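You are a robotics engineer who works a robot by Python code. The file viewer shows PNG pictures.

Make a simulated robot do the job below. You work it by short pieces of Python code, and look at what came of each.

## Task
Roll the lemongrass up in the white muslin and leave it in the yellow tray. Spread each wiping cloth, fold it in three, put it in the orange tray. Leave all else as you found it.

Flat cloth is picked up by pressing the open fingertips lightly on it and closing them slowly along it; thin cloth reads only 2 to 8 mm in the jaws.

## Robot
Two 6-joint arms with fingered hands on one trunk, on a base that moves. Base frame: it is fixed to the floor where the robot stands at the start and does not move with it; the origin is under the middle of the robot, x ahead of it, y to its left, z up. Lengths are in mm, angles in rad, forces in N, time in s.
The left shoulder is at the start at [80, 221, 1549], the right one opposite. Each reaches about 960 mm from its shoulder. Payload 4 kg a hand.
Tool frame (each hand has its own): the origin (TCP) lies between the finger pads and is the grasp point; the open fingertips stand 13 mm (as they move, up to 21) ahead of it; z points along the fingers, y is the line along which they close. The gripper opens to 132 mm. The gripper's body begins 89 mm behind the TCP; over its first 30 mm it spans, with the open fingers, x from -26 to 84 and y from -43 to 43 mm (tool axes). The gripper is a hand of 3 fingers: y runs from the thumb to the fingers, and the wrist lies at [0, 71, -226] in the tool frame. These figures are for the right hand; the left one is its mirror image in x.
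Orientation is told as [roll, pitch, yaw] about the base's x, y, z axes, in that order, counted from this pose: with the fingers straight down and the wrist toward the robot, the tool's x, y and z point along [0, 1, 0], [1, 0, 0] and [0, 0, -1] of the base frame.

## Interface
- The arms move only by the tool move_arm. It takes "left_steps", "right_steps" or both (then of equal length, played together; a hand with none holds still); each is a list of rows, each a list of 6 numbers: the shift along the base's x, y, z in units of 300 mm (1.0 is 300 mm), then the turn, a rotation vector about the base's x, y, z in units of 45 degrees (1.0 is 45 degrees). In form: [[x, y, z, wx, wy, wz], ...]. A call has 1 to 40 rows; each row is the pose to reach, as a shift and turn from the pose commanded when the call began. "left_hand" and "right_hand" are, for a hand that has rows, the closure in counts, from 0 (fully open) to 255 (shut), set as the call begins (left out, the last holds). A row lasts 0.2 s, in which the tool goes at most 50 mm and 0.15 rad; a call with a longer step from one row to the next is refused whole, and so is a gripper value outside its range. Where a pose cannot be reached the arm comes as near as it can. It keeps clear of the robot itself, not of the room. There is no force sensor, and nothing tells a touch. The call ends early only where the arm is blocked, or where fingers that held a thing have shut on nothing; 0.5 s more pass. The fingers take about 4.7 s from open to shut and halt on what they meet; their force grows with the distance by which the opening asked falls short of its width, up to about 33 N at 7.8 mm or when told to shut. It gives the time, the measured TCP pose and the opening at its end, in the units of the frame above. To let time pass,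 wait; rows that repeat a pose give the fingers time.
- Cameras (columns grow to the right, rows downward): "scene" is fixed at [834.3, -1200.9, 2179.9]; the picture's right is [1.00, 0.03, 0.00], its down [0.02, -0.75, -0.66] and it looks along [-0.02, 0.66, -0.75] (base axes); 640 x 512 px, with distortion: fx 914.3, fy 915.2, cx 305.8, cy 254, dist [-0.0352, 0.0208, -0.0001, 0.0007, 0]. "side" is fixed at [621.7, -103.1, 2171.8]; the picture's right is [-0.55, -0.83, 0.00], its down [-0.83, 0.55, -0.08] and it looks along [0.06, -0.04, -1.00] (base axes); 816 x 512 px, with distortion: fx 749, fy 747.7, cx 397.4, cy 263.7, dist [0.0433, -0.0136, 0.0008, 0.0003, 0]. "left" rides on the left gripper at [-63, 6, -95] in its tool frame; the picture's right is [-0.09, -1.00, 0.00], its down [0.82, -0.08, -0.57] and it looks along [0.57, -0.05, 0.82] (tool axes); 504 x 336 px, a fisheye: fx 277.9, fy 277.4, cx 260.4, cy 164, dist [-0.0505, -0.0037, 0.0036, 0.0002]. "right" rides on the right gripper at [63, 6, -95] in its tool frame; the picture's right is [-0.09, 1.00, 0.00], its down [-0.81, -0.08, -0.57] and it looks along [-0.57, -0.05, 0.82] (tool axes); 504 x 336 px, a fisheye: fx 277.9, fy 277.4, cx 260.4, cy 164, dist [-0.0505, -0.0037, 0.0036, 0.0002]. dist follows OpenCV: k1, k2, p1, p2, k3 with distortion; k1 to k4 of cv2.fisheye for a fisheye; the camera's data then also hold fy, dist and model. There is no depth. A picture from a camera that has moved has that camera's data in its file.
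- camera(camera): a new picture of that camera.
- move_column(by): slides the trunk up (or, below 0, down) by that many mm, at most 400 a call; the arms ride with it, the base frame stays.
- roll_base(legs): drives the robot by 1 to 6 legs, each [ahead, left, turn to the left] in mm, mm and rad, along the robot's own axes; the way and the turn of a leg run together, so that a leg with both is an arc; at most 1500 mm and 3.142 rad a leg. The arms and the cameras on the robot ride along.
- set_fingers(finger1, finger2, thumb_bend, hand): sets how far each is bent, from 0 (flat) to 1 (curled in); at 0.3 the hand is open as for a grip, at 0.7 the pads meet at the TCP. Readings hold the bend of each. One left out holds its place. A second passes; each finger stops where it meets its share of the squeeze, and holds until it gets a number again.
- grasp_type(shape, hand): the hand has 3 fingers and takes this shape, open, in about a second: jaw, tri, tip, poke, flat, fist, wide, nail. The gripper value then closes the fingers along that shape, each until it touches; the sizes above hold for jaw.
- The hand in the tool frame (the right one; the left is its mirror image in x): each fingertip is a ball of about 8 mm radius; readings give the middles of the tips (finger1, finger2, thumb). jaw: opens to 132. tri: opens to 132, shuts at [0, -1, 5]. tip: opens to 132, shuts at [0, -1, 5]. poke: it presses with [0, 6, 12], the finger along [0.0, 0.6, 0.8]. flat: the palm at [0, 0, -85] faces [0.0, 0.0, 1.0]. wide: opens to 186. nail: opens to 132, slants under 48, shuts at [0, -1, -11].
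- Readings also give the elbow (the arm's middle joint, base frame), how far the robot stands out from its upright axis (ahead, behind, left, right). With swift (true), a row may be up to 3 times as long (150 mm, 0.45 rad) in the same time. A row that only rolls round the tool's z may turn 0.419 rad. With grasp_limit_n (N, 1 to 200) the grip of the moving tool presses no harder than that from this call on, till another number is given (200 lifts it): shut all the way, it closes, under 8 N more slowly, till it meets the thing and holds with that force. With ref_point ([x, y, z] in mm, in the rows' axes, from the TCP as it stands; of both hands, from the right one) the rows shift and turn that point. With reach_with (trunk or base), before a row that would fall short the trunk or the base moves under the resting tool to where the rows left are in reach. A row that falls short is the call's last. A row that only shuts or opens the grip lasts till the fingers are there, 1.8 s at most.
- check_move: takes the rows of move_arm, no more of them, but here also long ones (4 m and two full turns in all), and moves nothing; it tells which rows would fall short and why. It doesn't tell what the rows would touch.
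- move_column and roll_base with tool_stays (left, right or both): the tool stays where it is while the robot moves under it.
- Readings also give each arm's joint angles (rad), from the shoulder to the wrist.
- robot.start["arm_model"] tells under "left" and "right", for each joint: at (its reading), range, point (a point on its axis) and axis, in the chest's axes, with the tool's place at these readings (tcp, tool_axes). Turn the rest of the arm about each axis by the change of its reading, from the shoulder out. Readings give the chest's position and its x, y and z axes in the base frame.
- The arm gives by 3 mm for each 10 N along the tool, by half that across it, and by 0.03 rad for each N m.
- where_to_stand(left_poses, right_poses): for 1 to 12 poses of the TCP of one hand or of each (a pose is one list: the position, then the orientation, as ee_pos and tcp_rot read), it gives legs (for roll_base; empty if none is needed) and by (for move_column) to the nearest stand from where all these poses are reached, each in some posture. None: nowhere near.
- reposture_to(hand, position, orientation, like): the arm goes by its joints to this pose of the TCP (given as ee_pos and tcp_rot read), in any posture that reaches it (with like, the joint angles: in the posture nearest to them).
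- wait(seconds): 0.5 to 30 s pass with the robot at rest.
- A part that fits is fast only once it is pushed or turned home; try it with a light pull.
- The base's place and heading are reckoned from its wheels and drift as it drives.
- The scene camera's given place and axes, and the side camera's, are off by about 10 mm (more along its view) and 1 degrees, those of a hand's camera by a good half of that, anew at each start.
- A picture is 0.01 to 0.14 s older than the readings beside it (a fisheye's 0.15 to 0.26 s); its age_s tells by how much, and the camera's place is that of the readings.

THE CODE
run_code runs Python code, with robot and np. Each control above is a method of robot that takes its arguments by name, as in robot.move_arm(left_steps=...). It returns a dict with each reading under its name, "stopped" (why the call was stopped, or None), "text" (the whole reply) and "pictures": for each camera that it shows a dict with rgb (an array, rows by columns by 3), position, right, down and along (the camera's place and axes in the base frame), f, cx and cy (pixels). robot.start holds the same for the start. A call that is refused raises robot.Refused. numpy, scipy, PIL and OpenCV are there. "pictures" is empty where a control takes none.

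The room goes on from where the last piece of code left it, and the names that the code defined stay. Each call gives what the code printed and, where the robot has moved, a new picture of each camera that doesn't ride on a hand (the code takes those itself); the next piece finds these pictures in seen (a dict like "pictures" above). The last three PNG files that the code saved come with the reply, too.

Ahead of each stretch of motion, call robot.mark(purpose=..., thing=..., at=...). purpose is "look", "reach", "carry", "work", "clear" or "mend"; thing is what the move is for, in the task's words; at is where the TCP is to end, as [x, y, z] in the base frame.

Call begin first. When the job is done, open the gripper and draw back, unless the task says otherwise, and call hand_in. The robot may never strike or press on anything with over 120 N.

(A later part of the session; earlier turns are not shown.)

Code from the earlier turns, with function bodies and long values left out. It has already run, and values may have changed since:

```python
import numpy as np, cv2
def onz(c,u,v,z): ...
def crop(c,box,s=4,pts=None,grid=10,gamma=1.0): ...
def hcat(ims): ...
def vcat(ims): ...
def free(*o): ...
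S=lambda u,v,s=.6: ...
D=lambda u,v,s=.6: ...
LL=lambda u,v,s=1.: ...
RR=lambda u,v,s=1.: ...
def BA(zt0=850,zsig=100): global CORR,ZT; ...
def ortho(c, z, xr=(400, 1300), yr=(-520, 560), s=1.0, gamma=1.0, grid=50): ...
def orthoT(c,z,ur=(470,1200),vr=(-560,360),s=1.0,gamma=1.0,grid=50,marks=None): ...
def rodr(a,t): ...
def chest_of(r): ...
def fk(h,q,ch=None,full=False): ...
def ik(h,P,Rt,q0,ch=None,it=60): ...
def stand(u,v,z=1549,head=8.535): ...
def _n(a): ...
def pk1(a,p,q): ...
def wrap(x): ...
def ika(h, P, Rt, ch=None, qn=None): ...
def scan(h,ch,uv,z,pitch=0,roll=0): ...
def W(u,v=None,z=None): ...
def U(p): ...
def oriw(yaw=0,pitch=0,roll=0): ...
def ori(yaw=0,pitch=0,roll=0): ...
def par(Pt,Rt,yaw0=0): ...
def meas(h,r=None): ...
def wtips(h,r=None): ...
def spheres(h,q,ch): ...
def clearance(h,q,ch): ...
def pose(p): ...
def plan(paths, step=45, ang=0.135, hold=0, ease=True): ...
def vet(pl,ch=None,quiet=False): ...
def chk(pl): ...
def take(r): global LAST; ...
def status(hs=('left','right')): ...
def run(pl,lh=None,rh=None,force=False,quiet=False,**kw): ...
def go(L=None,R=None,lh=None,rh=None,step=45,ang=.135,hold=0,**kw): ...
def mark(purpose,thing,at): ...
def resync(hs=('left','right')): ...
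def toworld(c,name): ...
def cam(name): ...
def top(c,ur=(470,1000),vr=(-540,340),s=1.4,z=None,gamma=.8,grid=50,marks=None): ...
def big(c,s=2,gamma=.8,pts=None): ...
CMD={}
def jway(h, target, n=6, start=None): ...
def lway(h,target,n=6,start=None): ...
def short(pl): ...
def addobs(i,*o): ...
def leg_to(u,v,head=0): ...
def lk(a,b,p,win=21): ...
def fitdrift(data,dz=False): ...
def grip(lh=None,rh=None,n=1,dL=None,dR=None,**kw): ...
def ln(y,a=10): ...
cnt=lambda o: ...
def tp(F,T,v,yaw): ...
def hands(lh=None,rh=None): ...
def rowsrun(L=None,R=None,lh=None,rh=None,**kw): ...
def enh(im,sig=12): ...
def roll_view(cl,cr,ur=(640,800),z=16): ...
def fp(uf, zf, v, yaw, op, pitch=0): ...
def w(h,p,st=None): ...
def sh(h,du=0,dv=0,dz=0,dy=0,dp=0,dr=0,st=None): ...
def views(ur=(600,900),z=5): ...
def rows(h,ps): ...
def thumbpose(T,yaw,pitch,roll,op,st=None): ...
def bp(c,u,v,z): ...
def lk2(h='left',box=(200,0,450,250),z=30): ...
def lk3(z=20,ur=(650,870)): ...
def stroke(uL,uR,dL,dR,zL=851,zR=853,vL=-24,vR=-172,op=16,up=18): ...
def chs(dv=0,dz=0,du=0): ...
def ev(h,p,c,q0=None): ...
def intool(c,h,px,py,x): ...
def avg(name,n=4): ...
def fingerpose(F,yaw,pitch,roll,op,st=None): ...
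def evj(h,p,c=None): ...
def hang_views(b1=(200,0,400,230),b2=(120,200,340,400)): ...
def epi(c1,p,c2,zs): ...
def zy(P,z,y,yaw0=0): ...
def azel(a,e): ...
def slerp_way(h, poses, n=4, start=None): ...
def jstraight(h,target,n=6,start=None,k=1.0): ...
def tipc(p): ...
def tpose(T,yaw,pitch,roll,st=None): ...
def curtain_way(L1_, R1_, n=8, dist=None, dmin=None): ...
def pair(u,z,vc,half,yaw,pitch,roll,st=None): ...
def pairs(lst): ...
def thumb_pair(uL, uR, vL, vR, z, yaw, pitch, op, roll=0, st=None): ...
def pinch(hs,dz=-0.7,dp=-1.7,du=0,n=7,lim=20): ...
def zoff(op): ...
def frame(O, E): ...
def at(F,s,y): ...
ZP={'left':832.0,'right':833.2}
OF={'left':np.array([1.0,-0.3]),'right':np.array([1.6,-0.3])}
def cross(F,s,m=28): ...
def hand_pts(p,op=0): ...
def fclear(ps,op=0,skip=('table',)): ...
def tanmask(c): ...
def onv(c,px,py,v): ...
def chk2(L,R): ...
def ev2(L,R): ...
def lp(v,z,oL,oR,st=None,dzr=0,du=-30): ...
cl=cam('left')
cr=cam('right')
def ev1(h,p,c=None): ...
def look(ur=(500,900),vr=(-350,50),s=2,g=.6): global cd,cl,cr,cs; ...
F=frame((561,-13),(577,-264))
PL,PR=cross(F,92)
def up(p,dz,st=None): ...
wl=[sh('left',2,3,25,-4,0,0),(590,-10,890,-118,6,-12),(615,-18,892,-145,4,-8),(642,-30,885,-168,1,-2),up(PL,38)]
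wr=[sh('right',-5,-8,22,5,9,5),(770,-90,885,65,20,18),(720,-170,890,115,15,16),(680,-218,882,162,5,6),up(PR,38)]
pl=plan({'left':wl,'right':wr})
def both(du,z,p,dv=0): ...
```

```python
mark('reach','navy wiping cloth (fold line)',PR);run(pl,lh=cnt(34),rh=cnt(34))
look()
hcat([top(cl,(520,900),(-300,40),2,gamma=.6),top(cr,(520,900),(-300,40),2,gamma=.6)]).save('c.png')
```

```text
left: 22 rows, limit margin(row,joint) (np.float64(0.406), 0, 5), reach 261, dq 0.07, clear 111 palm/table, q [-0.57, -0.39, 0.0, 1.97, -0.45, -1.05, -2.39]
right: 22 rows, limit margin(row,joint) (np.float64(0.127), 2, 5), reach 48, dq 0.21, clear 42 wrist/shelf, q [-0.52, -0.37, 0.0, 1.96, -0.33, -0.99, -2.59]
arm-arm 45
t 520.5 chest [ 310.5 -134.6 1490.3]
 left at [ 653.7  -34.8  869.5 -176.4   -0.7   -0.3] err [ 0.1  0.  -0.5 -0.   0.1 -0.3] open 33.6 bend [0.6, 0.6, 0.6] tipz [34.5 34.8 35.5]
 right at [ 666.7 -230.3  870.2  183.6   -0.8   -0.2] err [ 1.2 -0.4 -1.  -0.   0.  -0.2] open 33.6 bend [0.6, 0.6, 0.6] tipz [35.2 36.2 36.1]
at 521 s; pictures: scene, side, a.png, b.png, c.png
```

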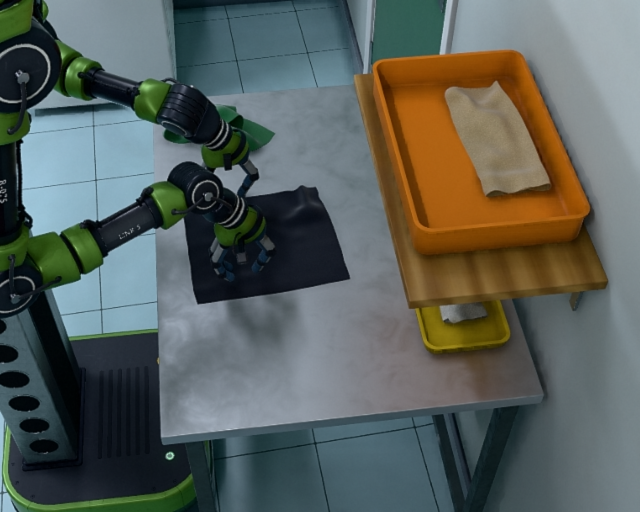

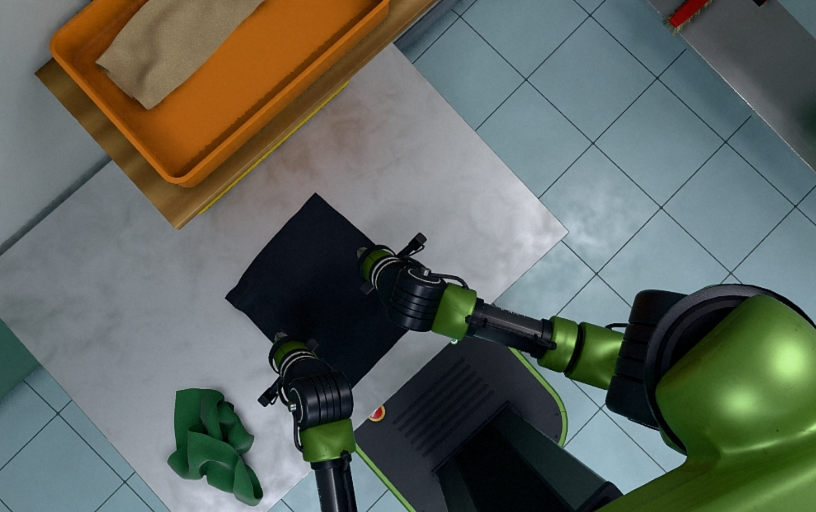

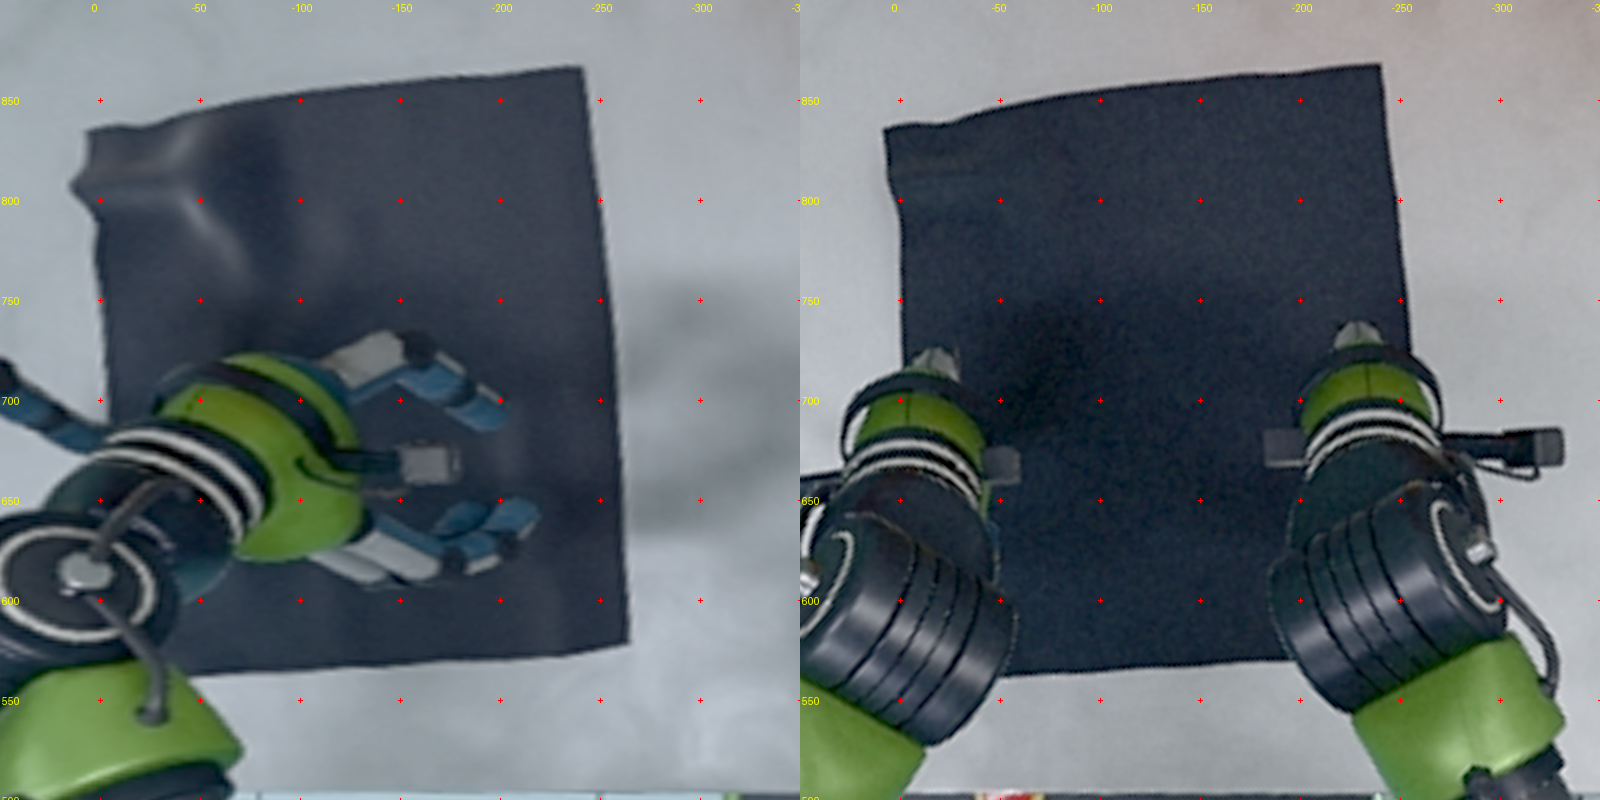

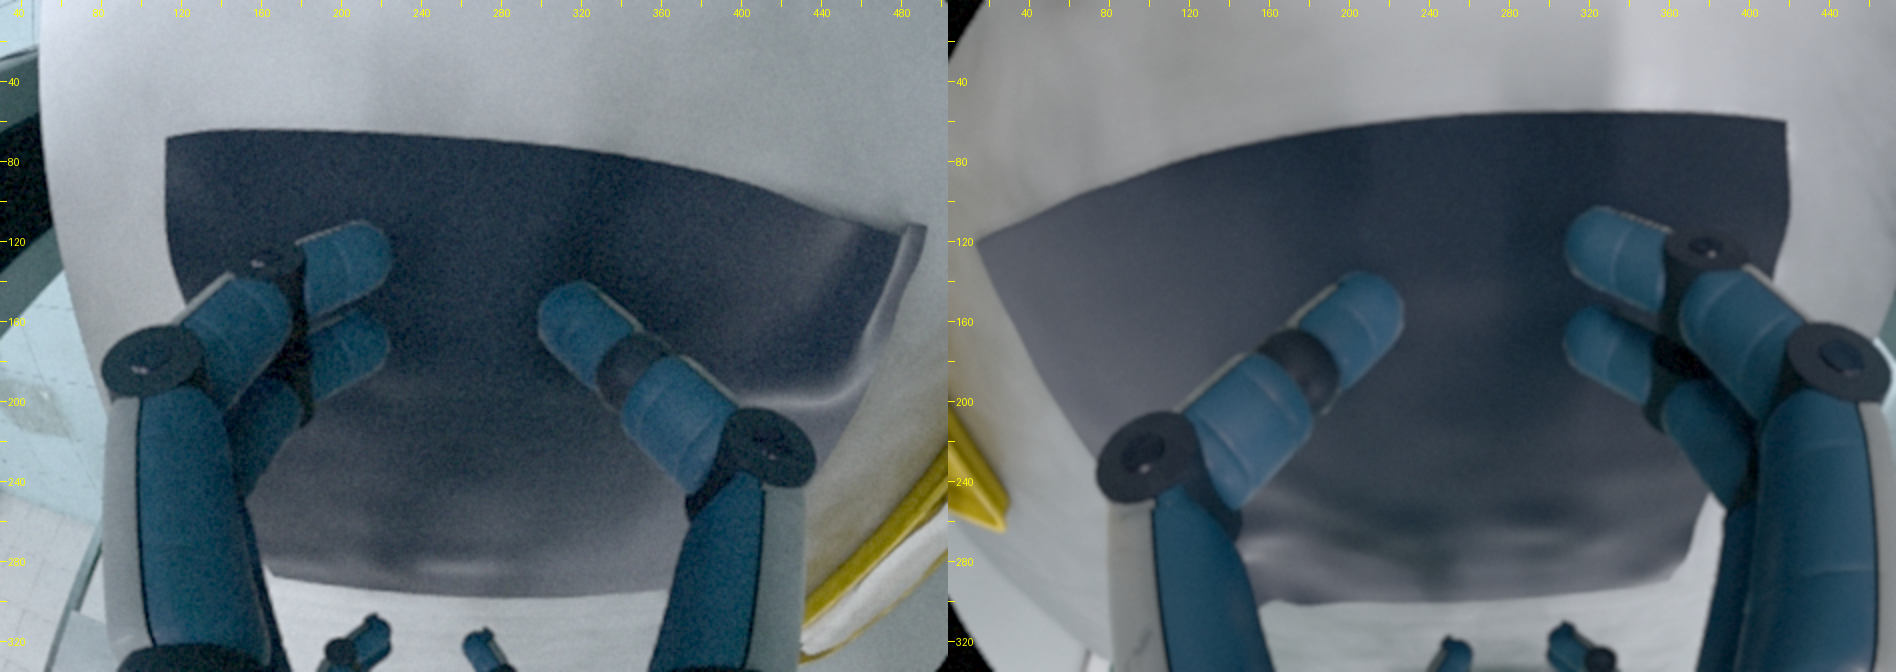

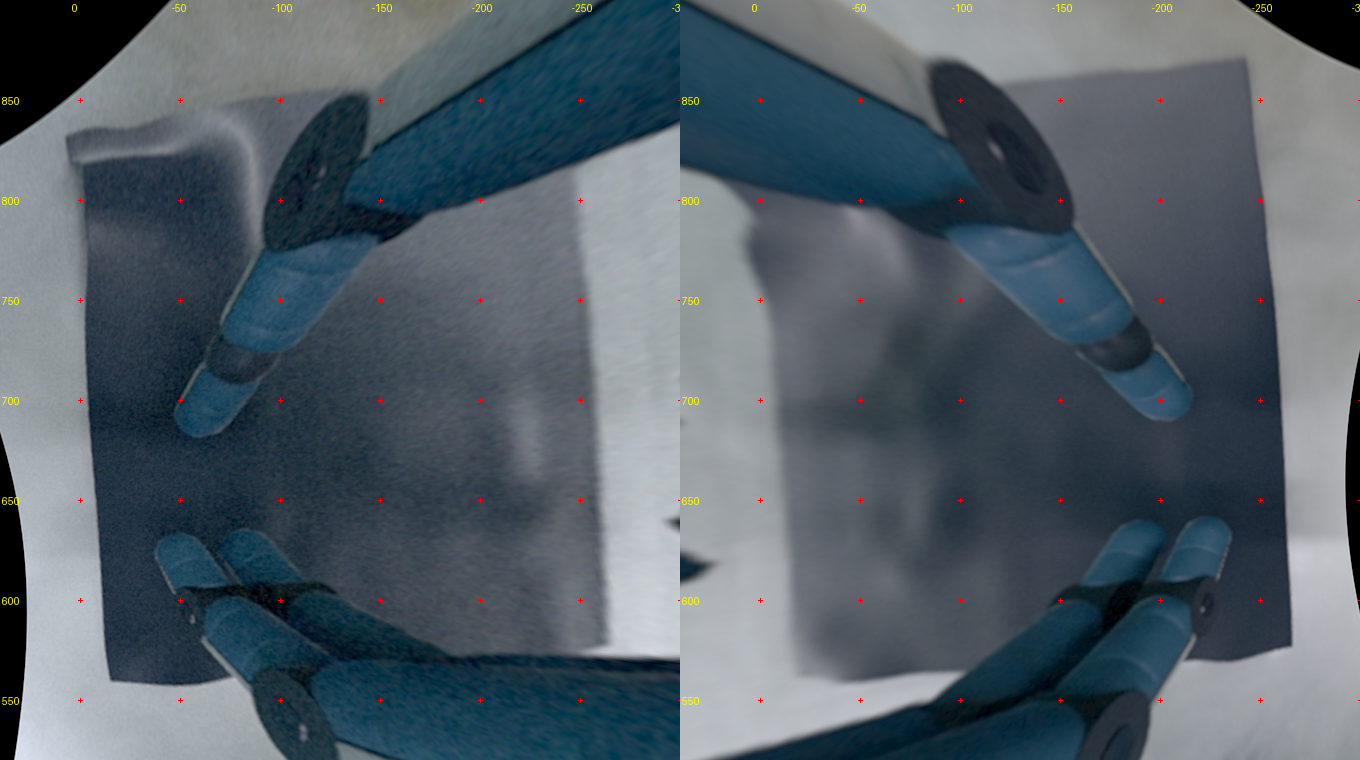

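```python
F=frame((557.5,-14),(573.5,-265));PL,PR=cross(F,93);print(PL,PR)
mark('reach','navy wiping cloth (fold line)',PR)
go(L=[up(PL,10,25),up(PL,0,6)],R=[up(PR,10,25),up(PR,0,6)])
```

```text
[ 651.1  -35.7  832.  -176.4   -0.8    0. ] [ 662.9 -230.8  833.2  183.6   -0.8    0. ]
left: 3 rows, limit margin(row,joint) (np.float64(0.647), 0, 6), reach 229, dq 0.03, clear 80 palm/table, q [-0.57, -0.38, 0.0, 1.85, -0.48, -0.96, -2.33]
right: 3 rows, limit margin(row,joint) (np.float64(0.439), 0, 6), reach 226, dq 0.03, clear 81 palm/table, q [-0.52, -0.36, 0.0, 1.84, -0.36, -0.89, -2.54]
arm-arm 61
t 521.7 chest [ 308.7 -134.6 1490.6]
 left at [ 651.   -35.8  834.9 -176.4   -0.5   -0.3] err [-0.1 -0.1  2.9 -0.   0.3 -0.3] open 35.0 bend [0.6, 0.6, 0.59] tipz [-0.2  0.1  1. ]
 right at [ 664.  -231.1  835.3  183.6   -0.6   -0.3] err [ 1.1 -0.2  2.1 -0.   0.2 -0.3] open 34.3 bend [0.6, 0.6, 0.6] tipz [0.8 1.1 1.3]
at 522 s; pictures: scene, side
```

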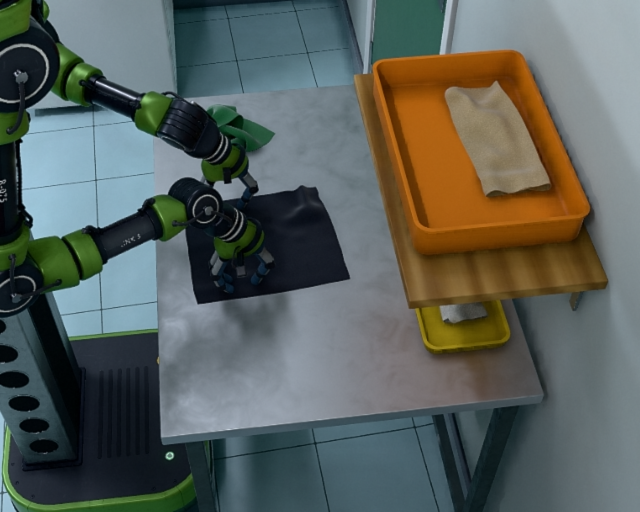

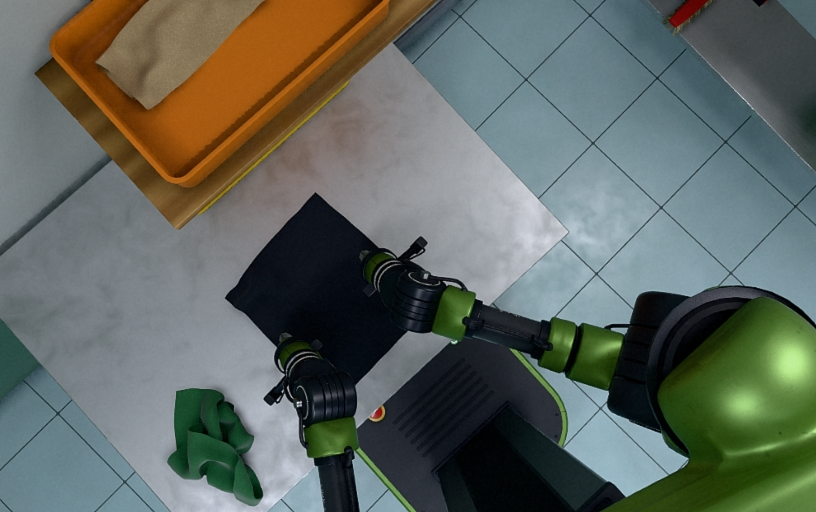

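```python
pinch(('left','right'),dz=0,dp=-.6,n=8)
look()
```

```text
left: 8 rows, limit margin(row,joint) (np.float64(0.654), 0, 6), reach 227, dq 0.00, clear 80 palm/table, q [-0.56, -0.37, 0.0, 1.85, -0.46, -0.96, -2.35]
right: 8 rows, limit margin(row,joint) (np.float64(0.443), 0, 6), reach 225, dq 0.00, clear 81 palm/table, q [-0.51, -0.35, 0.0, 1.84, -0.35, -0.9, -2.56]
arm-arm 61
t 524.0 chest [ 308.9 -134.6 1490.3]
 left at [ 651.6  -36.5  835.2 -176.5   -0.9   -0.3] err [ 0.5 -0.8  3.2 -0.1  0.5 -0.3] open 0.0 bend [0.71, 0.71, 0.7] tipz [-0.1  0.5  1.4]
 right at [ 663.9 -230.   835.9  183.7   -1.3    0. ] err [1.  0.8 2.7 0.  0.1 0. ] open 0.0 bend [0.71, 0.71, 0.7] tipz [-0.6  0.   1.7]
at 524 s; pictures: scene, side, a.png, b.png
```

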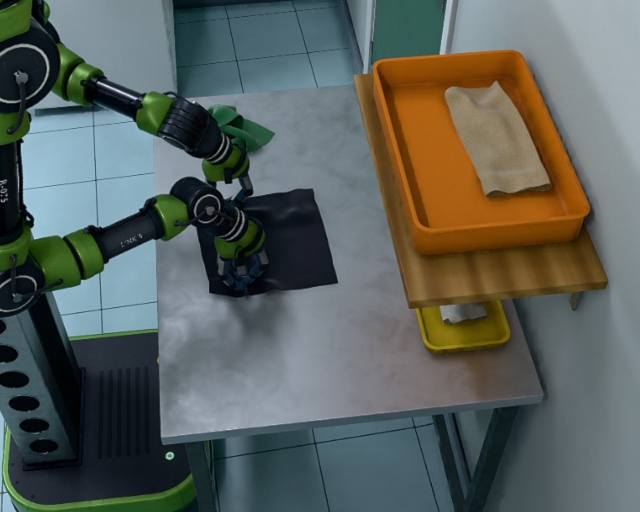

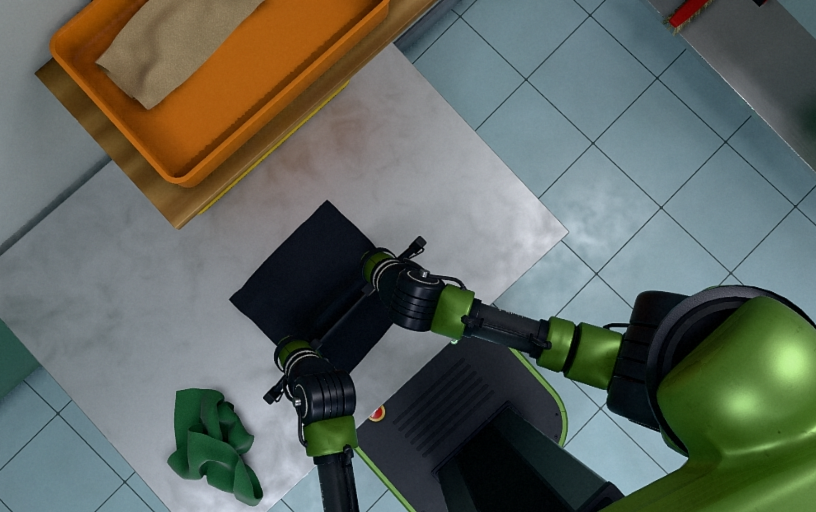

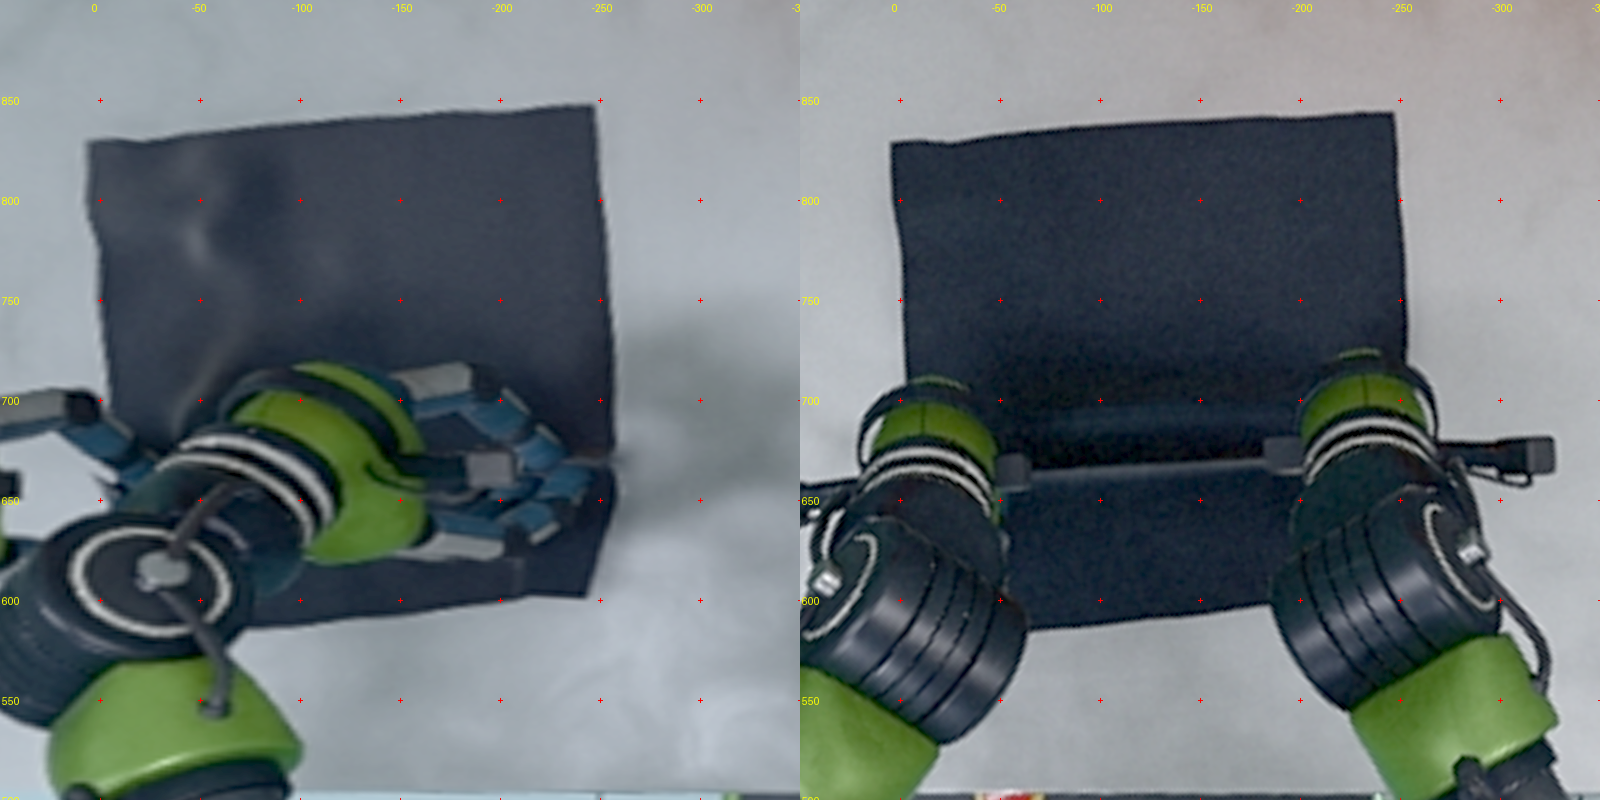

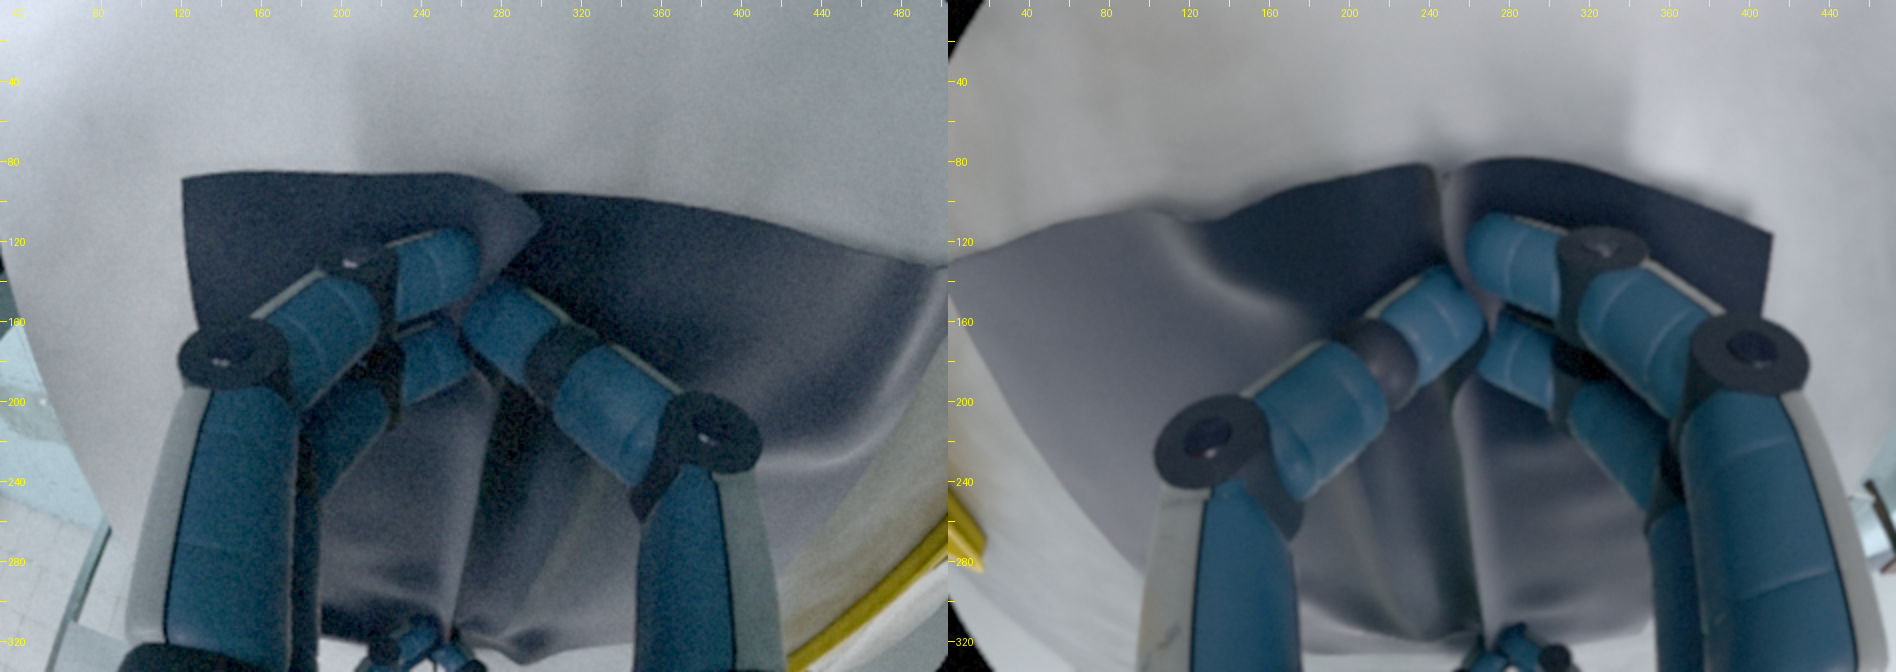

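```python
HALF=np.linalg.norm(CMD['left'][:2]-CMD['right'][:2])/2;VC=(CMD['left'][1]+CMD['right'][1])/2;print(HALF,VC)
def pp(u,z,p=0,st=None,h=None,vc=None):
    h=HALF if h is None else h;vc=VC if vc is None else vc
    L=(u-.3,vc+h,z,-180,p,0);R=(u-1.3,vc-h,z+.6,180,p,0)
    return (L,R) if st is None else (L+(st,),R+(st,))
def gop(lst,**kw):
    pl=plan({'left':[a for a,b in lst],'right':[b for a,b in lst]},step=kw.pop('step',35),hold=kw.pop('hold',0));assert not short(pl);return run(pl,**kw)
mark('work','navy wiping cloth (fold in three)',pp(662,1036)[1])
gop([(sh('left',2,0,22,0,0,0,12),sh('right',0,0,22,0,0,0,12)),pp(668,930,0,28),pp(662,1036,0,30)])
cs=avg('scene',2);cl=cam('left');cr=cam('right')
crop(cs,(170,130,350,320),5,gamma=.5).save('a.png')
hcat([crop(cl,(30,0,504,336),2,grid=20,gamma=.6),crop(cr,(0,0,474,336),2,grid=20,gamma=.6)]).save('b.png')
```

```text
97.73609537214352 -133.2837211466547
left: 9 rows, limit margin(row,joint) (np.float64(0.167), 8, 3), reach 237, dq 0.09, clear 91 palm/table, q [-0.53, -0.3, 0.0, 2.4, -0.33, -1.48, -2.68]
right: 9 rows, limit margin(row,joint) (np.float64(0.167), 8, 3), reach 235, dq 0.09, clear 92 palm/table, q [-0.54, -0.3, 0.0, 2.4, -0.34, -1.49, -2.68]
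arm-arm 55
t 526.8 chest [ 310.8 -134.7 1490.3]
 left at [ 661.5  -36.  1036.  -180.2   -0.1   -0.2] err [-0.2 -0.5  0.  -0.2 -0.1 -0.2] open 0.0 bend [0.71, 0.72, 0.71] tipz [201.6 201.3 202.3]
 right at [ 661.7 -230.7 1036.1  180.    -0.2    0.2] err [ 1.   0.3 -0.5  0.  -0.2  0.2] open 0.0 bend [0.71, 0.72, 0.71] tipz [201.7 200.9 202.6]
at 527 s; pictures: scene, side, a.png, b.png
```

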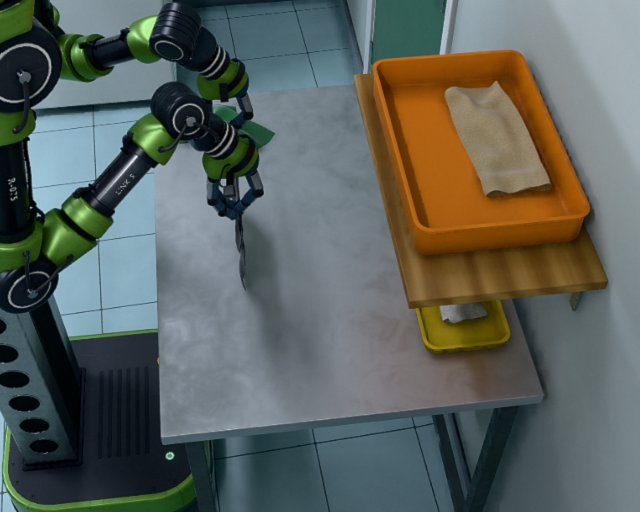

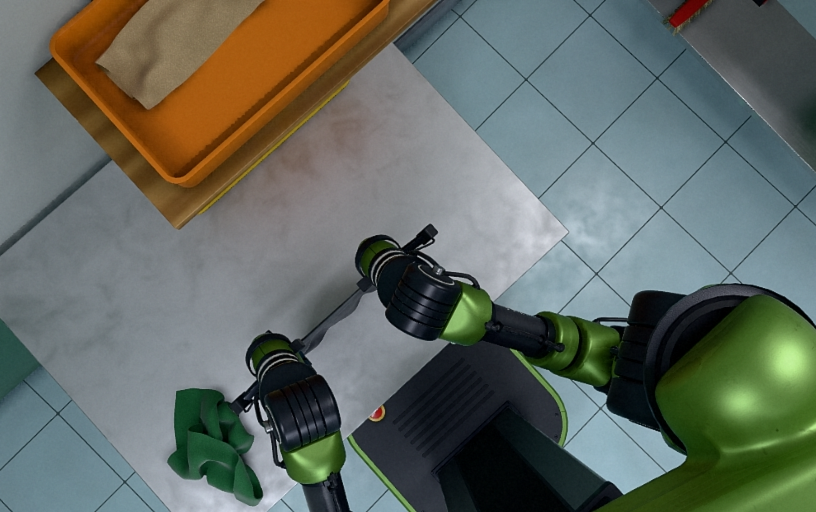

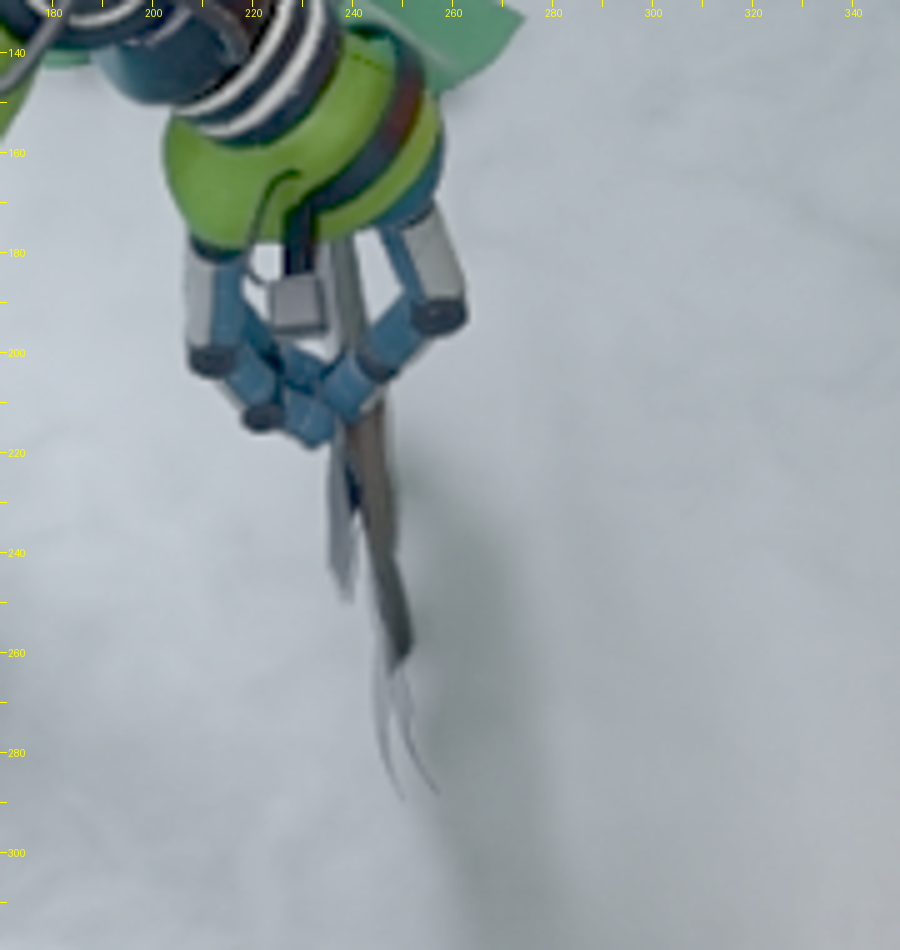

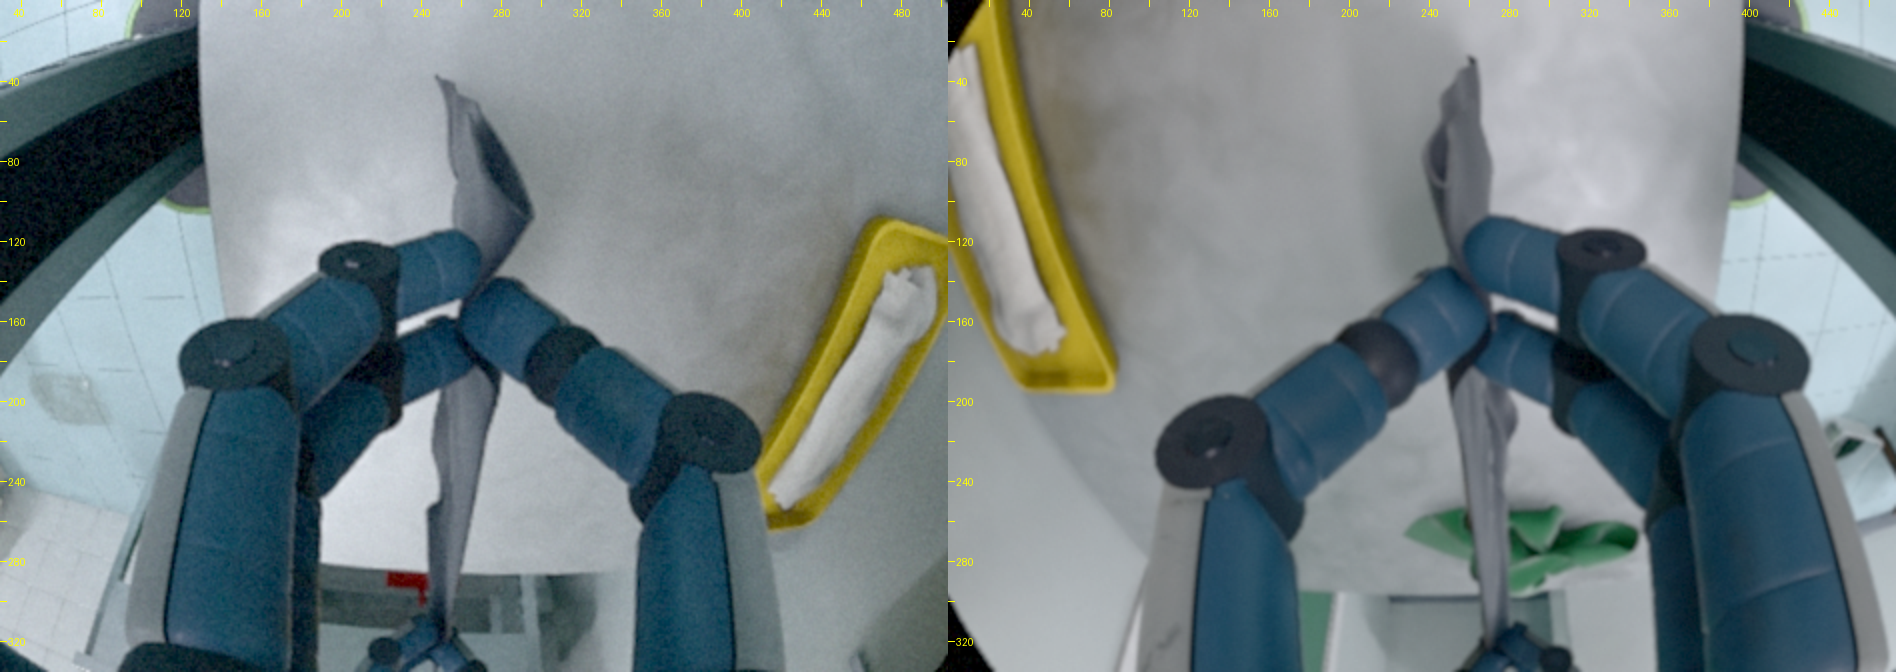

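```python
print(np.round(onv(cs,253,289,-258)),np.round(onv(cs,239,250,-258)))
gop([pp(678,1018,0,18),pp(722,972,0,20),pp(759,936,0,16)])
cs=cam('scene');cd=cam('side');cl=cam('left');cr=cam('right')
hcat([crop(cs,(200,150,350,320),5,gamma=.5),top(cd,(600,850),(-320,40),2.4,gamma=.5)]).save('a.png')
hcat([crop(cl,(30,0,504,336),2,grid=20,gamma=.6),crop(cr,(0,0,474,336),2,grid=20,gamma=.6)]).save('b.png')
```

```text
[ 683. -258.  842.] [ 663. -258.  955.]
left: 8 rows, limit margin(row,joint) (np.float64(0.214), 0, 3), reach 258, dq 0.06, clear 111 palm/shelf, q [-0.38, -0.14, 0.0, 1.96, -0.27, -1.17, -2.73]
right: 8 rows, limit margin(row,joint) (np.float64(0.215), 0, 3), reach 258, dq 0.06, clear 110 palm/shelf, q [-0.39, -0.14, 0.0, 1.96, -0.27, -1.17, -2.73]
arm-arm 54
t 531.8 chest [ 312.3 -134.7 1490.3]
 left at [ 759.   -36.2  935.8 -180.2   -0.2   -0.2] err [ 0.3 -0.6 -0.2 -0.2 -0.2 -0.2] open 0.0 bend [0.71, 0.72, 0.71] tipz [101.4 101.1 102.1]
 right at [ 758.7 -230.7  935.7  180.    -0.3    0.2] err [ 1.   0.4 -0.9  0.  -0.3  0.2] open 0.0 bend [0.71, 0.72, 0.71] tipz [101.3 100.5 102.2]
at 532 s; pictures: scene, side, a.png, b.png
```

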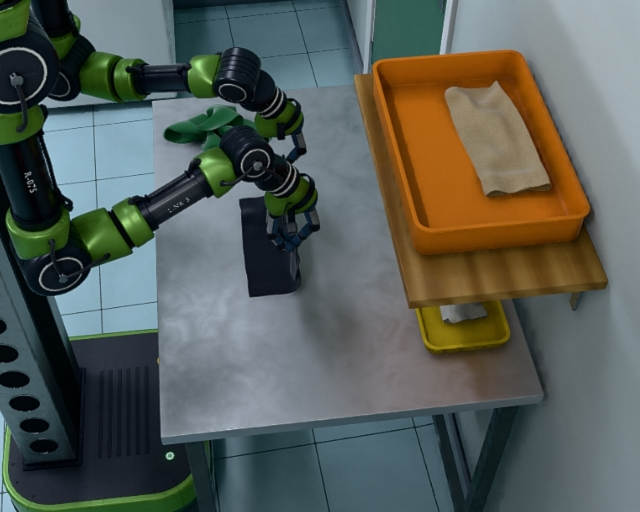

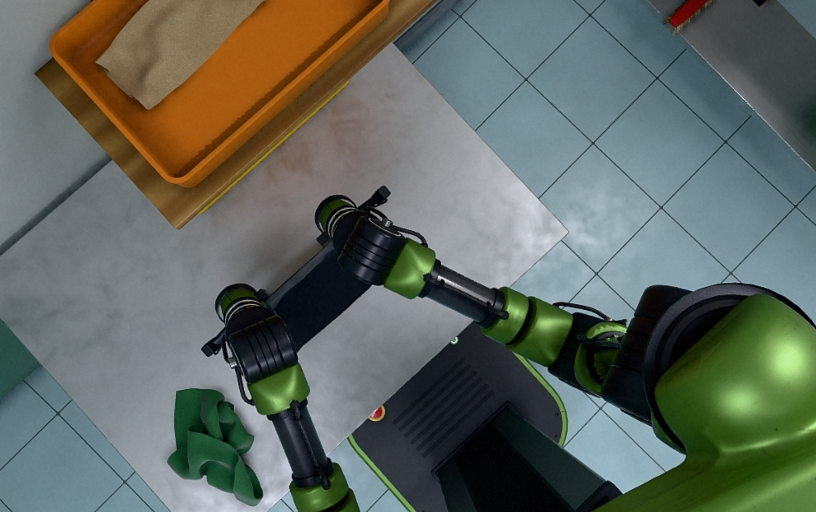

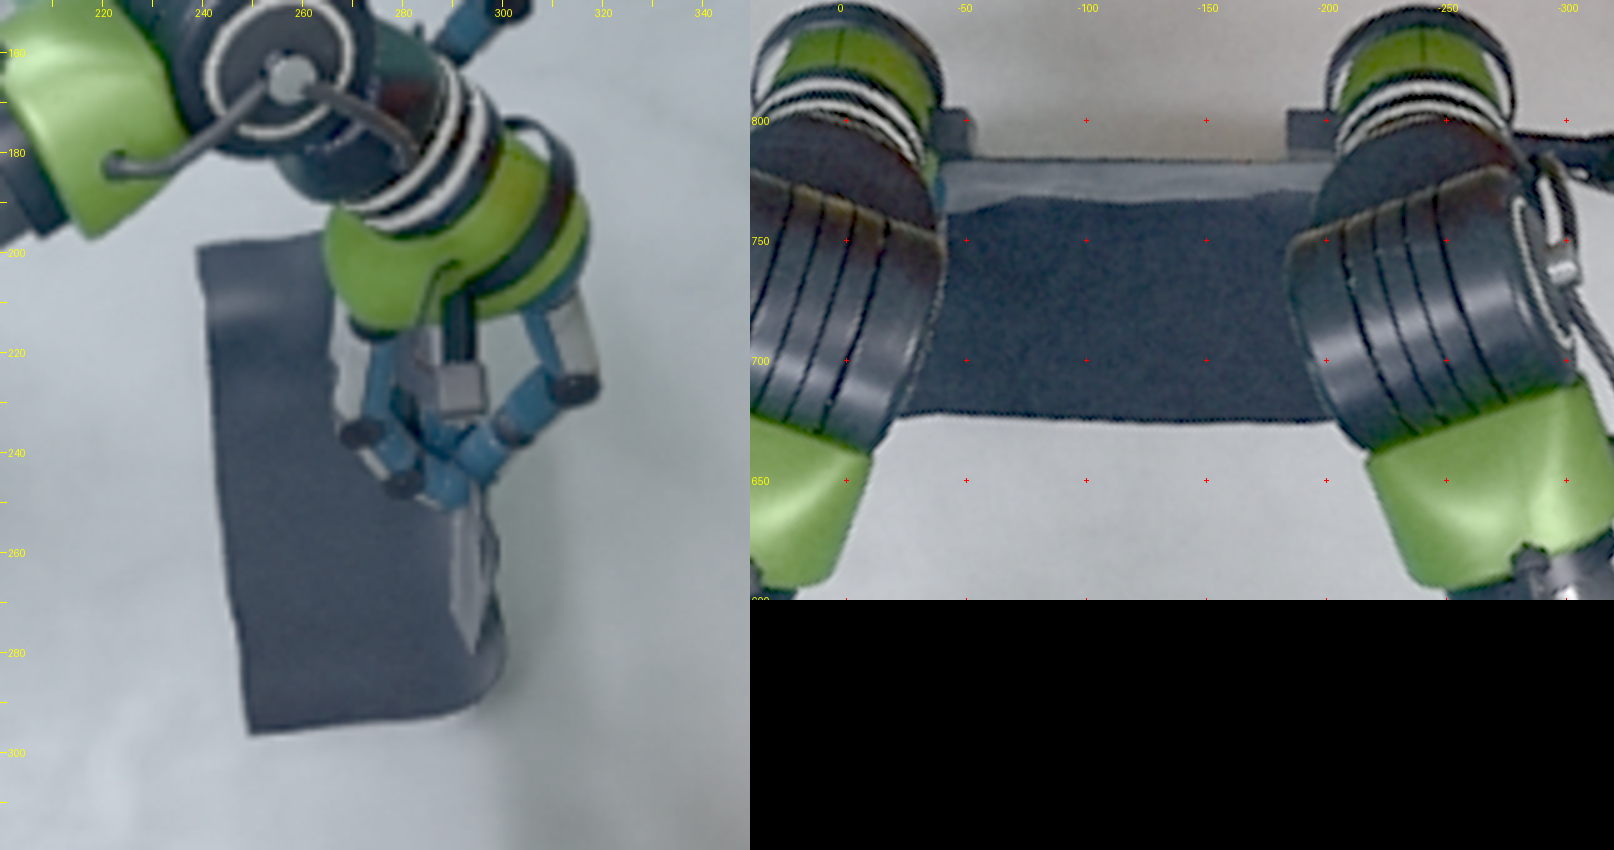

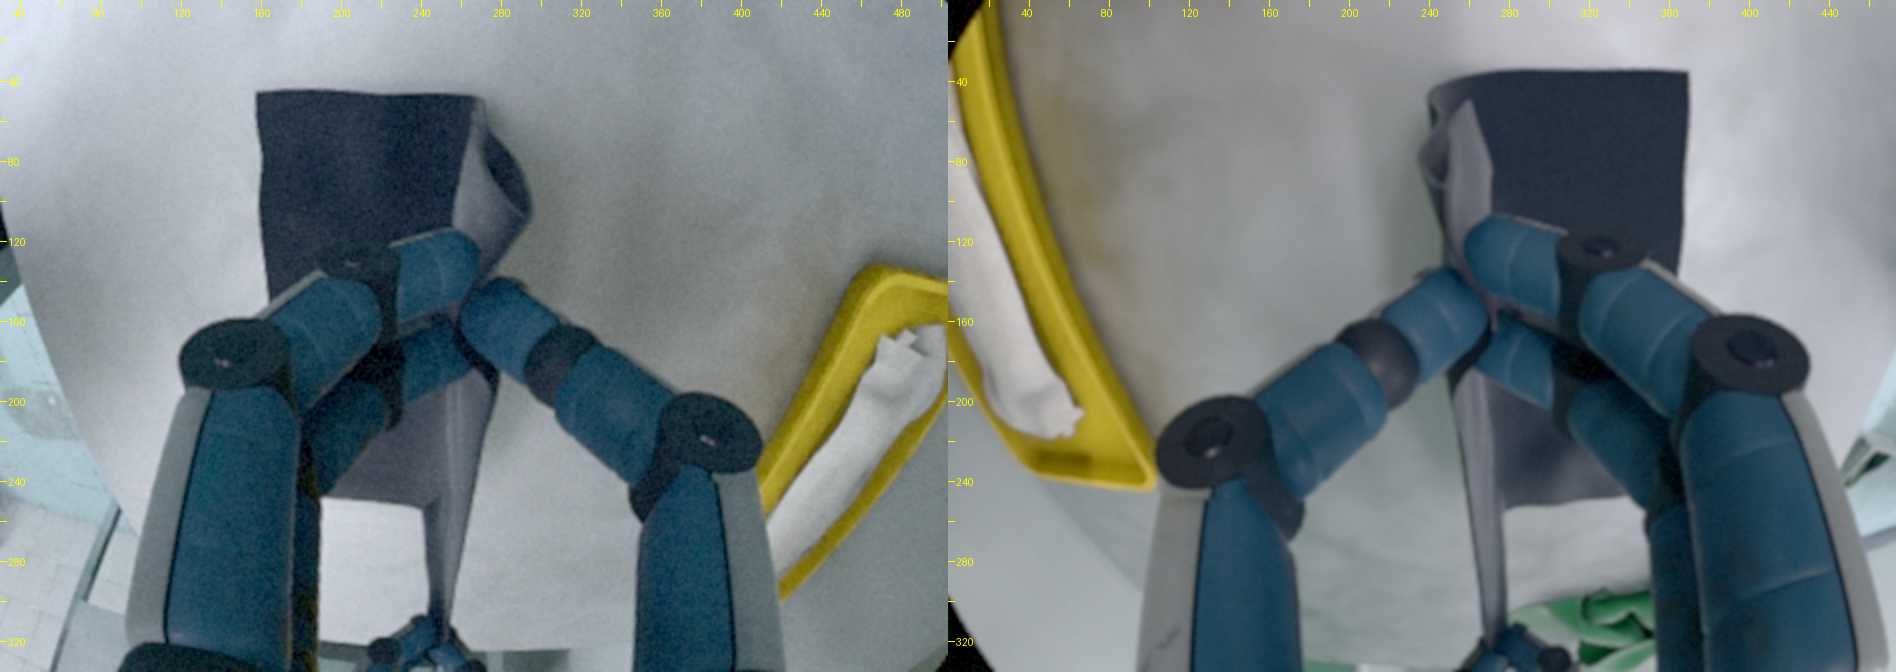

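```python
gop([pp(757,921,0,12),pp(748,904,2,14),pp(714,871,12,18),pp(679,848,22,14)])
def look2():
    global cs,cd,cl,cr
    cs=cam('scene');cd=cam('side');cl=cam('left');cr=cam('right')
    hcat([crop(cs,(200,150,350,320),5,gamma=.5),top(cd,(600,850),(-320,40),2.4,gamma=.5)]).save('a.png')
    hcat([crop(cl,(30,0,504,336),2,grid=20,gamma=.6),crop(cr,(0,0,474,336),2,grid=20,gamma=.6)]).save('b.png')
look2()
```

```text
left: 9 rows, limit margin(row,joint) (np.float64(0.279), 0, 6), reach 225, dq 0.19, clear 88 palm/table, q [-0.71, -0.48, 0.0, 1.84, -1.07, -0.72, -1.81]
right: 9 rows, limit margin(row,joint) (np.float64(0.283), 0, 6), reach 225, dq 0.19, clear 88 palm/table, q [-0.72, -0.48, 0.0, 1.84, -1.07, -0.73, -1.81]
arm-arm 54
t 537.1 chest [ 310.5 -134.6 1490.4]
 left at [ 679.   -36.2  848.5 -179.9   22.2    0. ] err [ 0.3 -0.7  0.5  0.1  0.2  0. ] open 0.0 bend [0.71, 0.72, 0.71] tipz [12.7 12.8 18.2]
 right at [ 679.3 -230.3  848.7  179.9   21.8   -0.2] err [ 1.6  0.7  0.1 -0.1 -0.2 -0.2] open 0.0 bend [0.71, 0.72, 0.71] tipz [13.3 12.5 18.4]
at 537 s; pictures: scene, side, a.png, b.png
```

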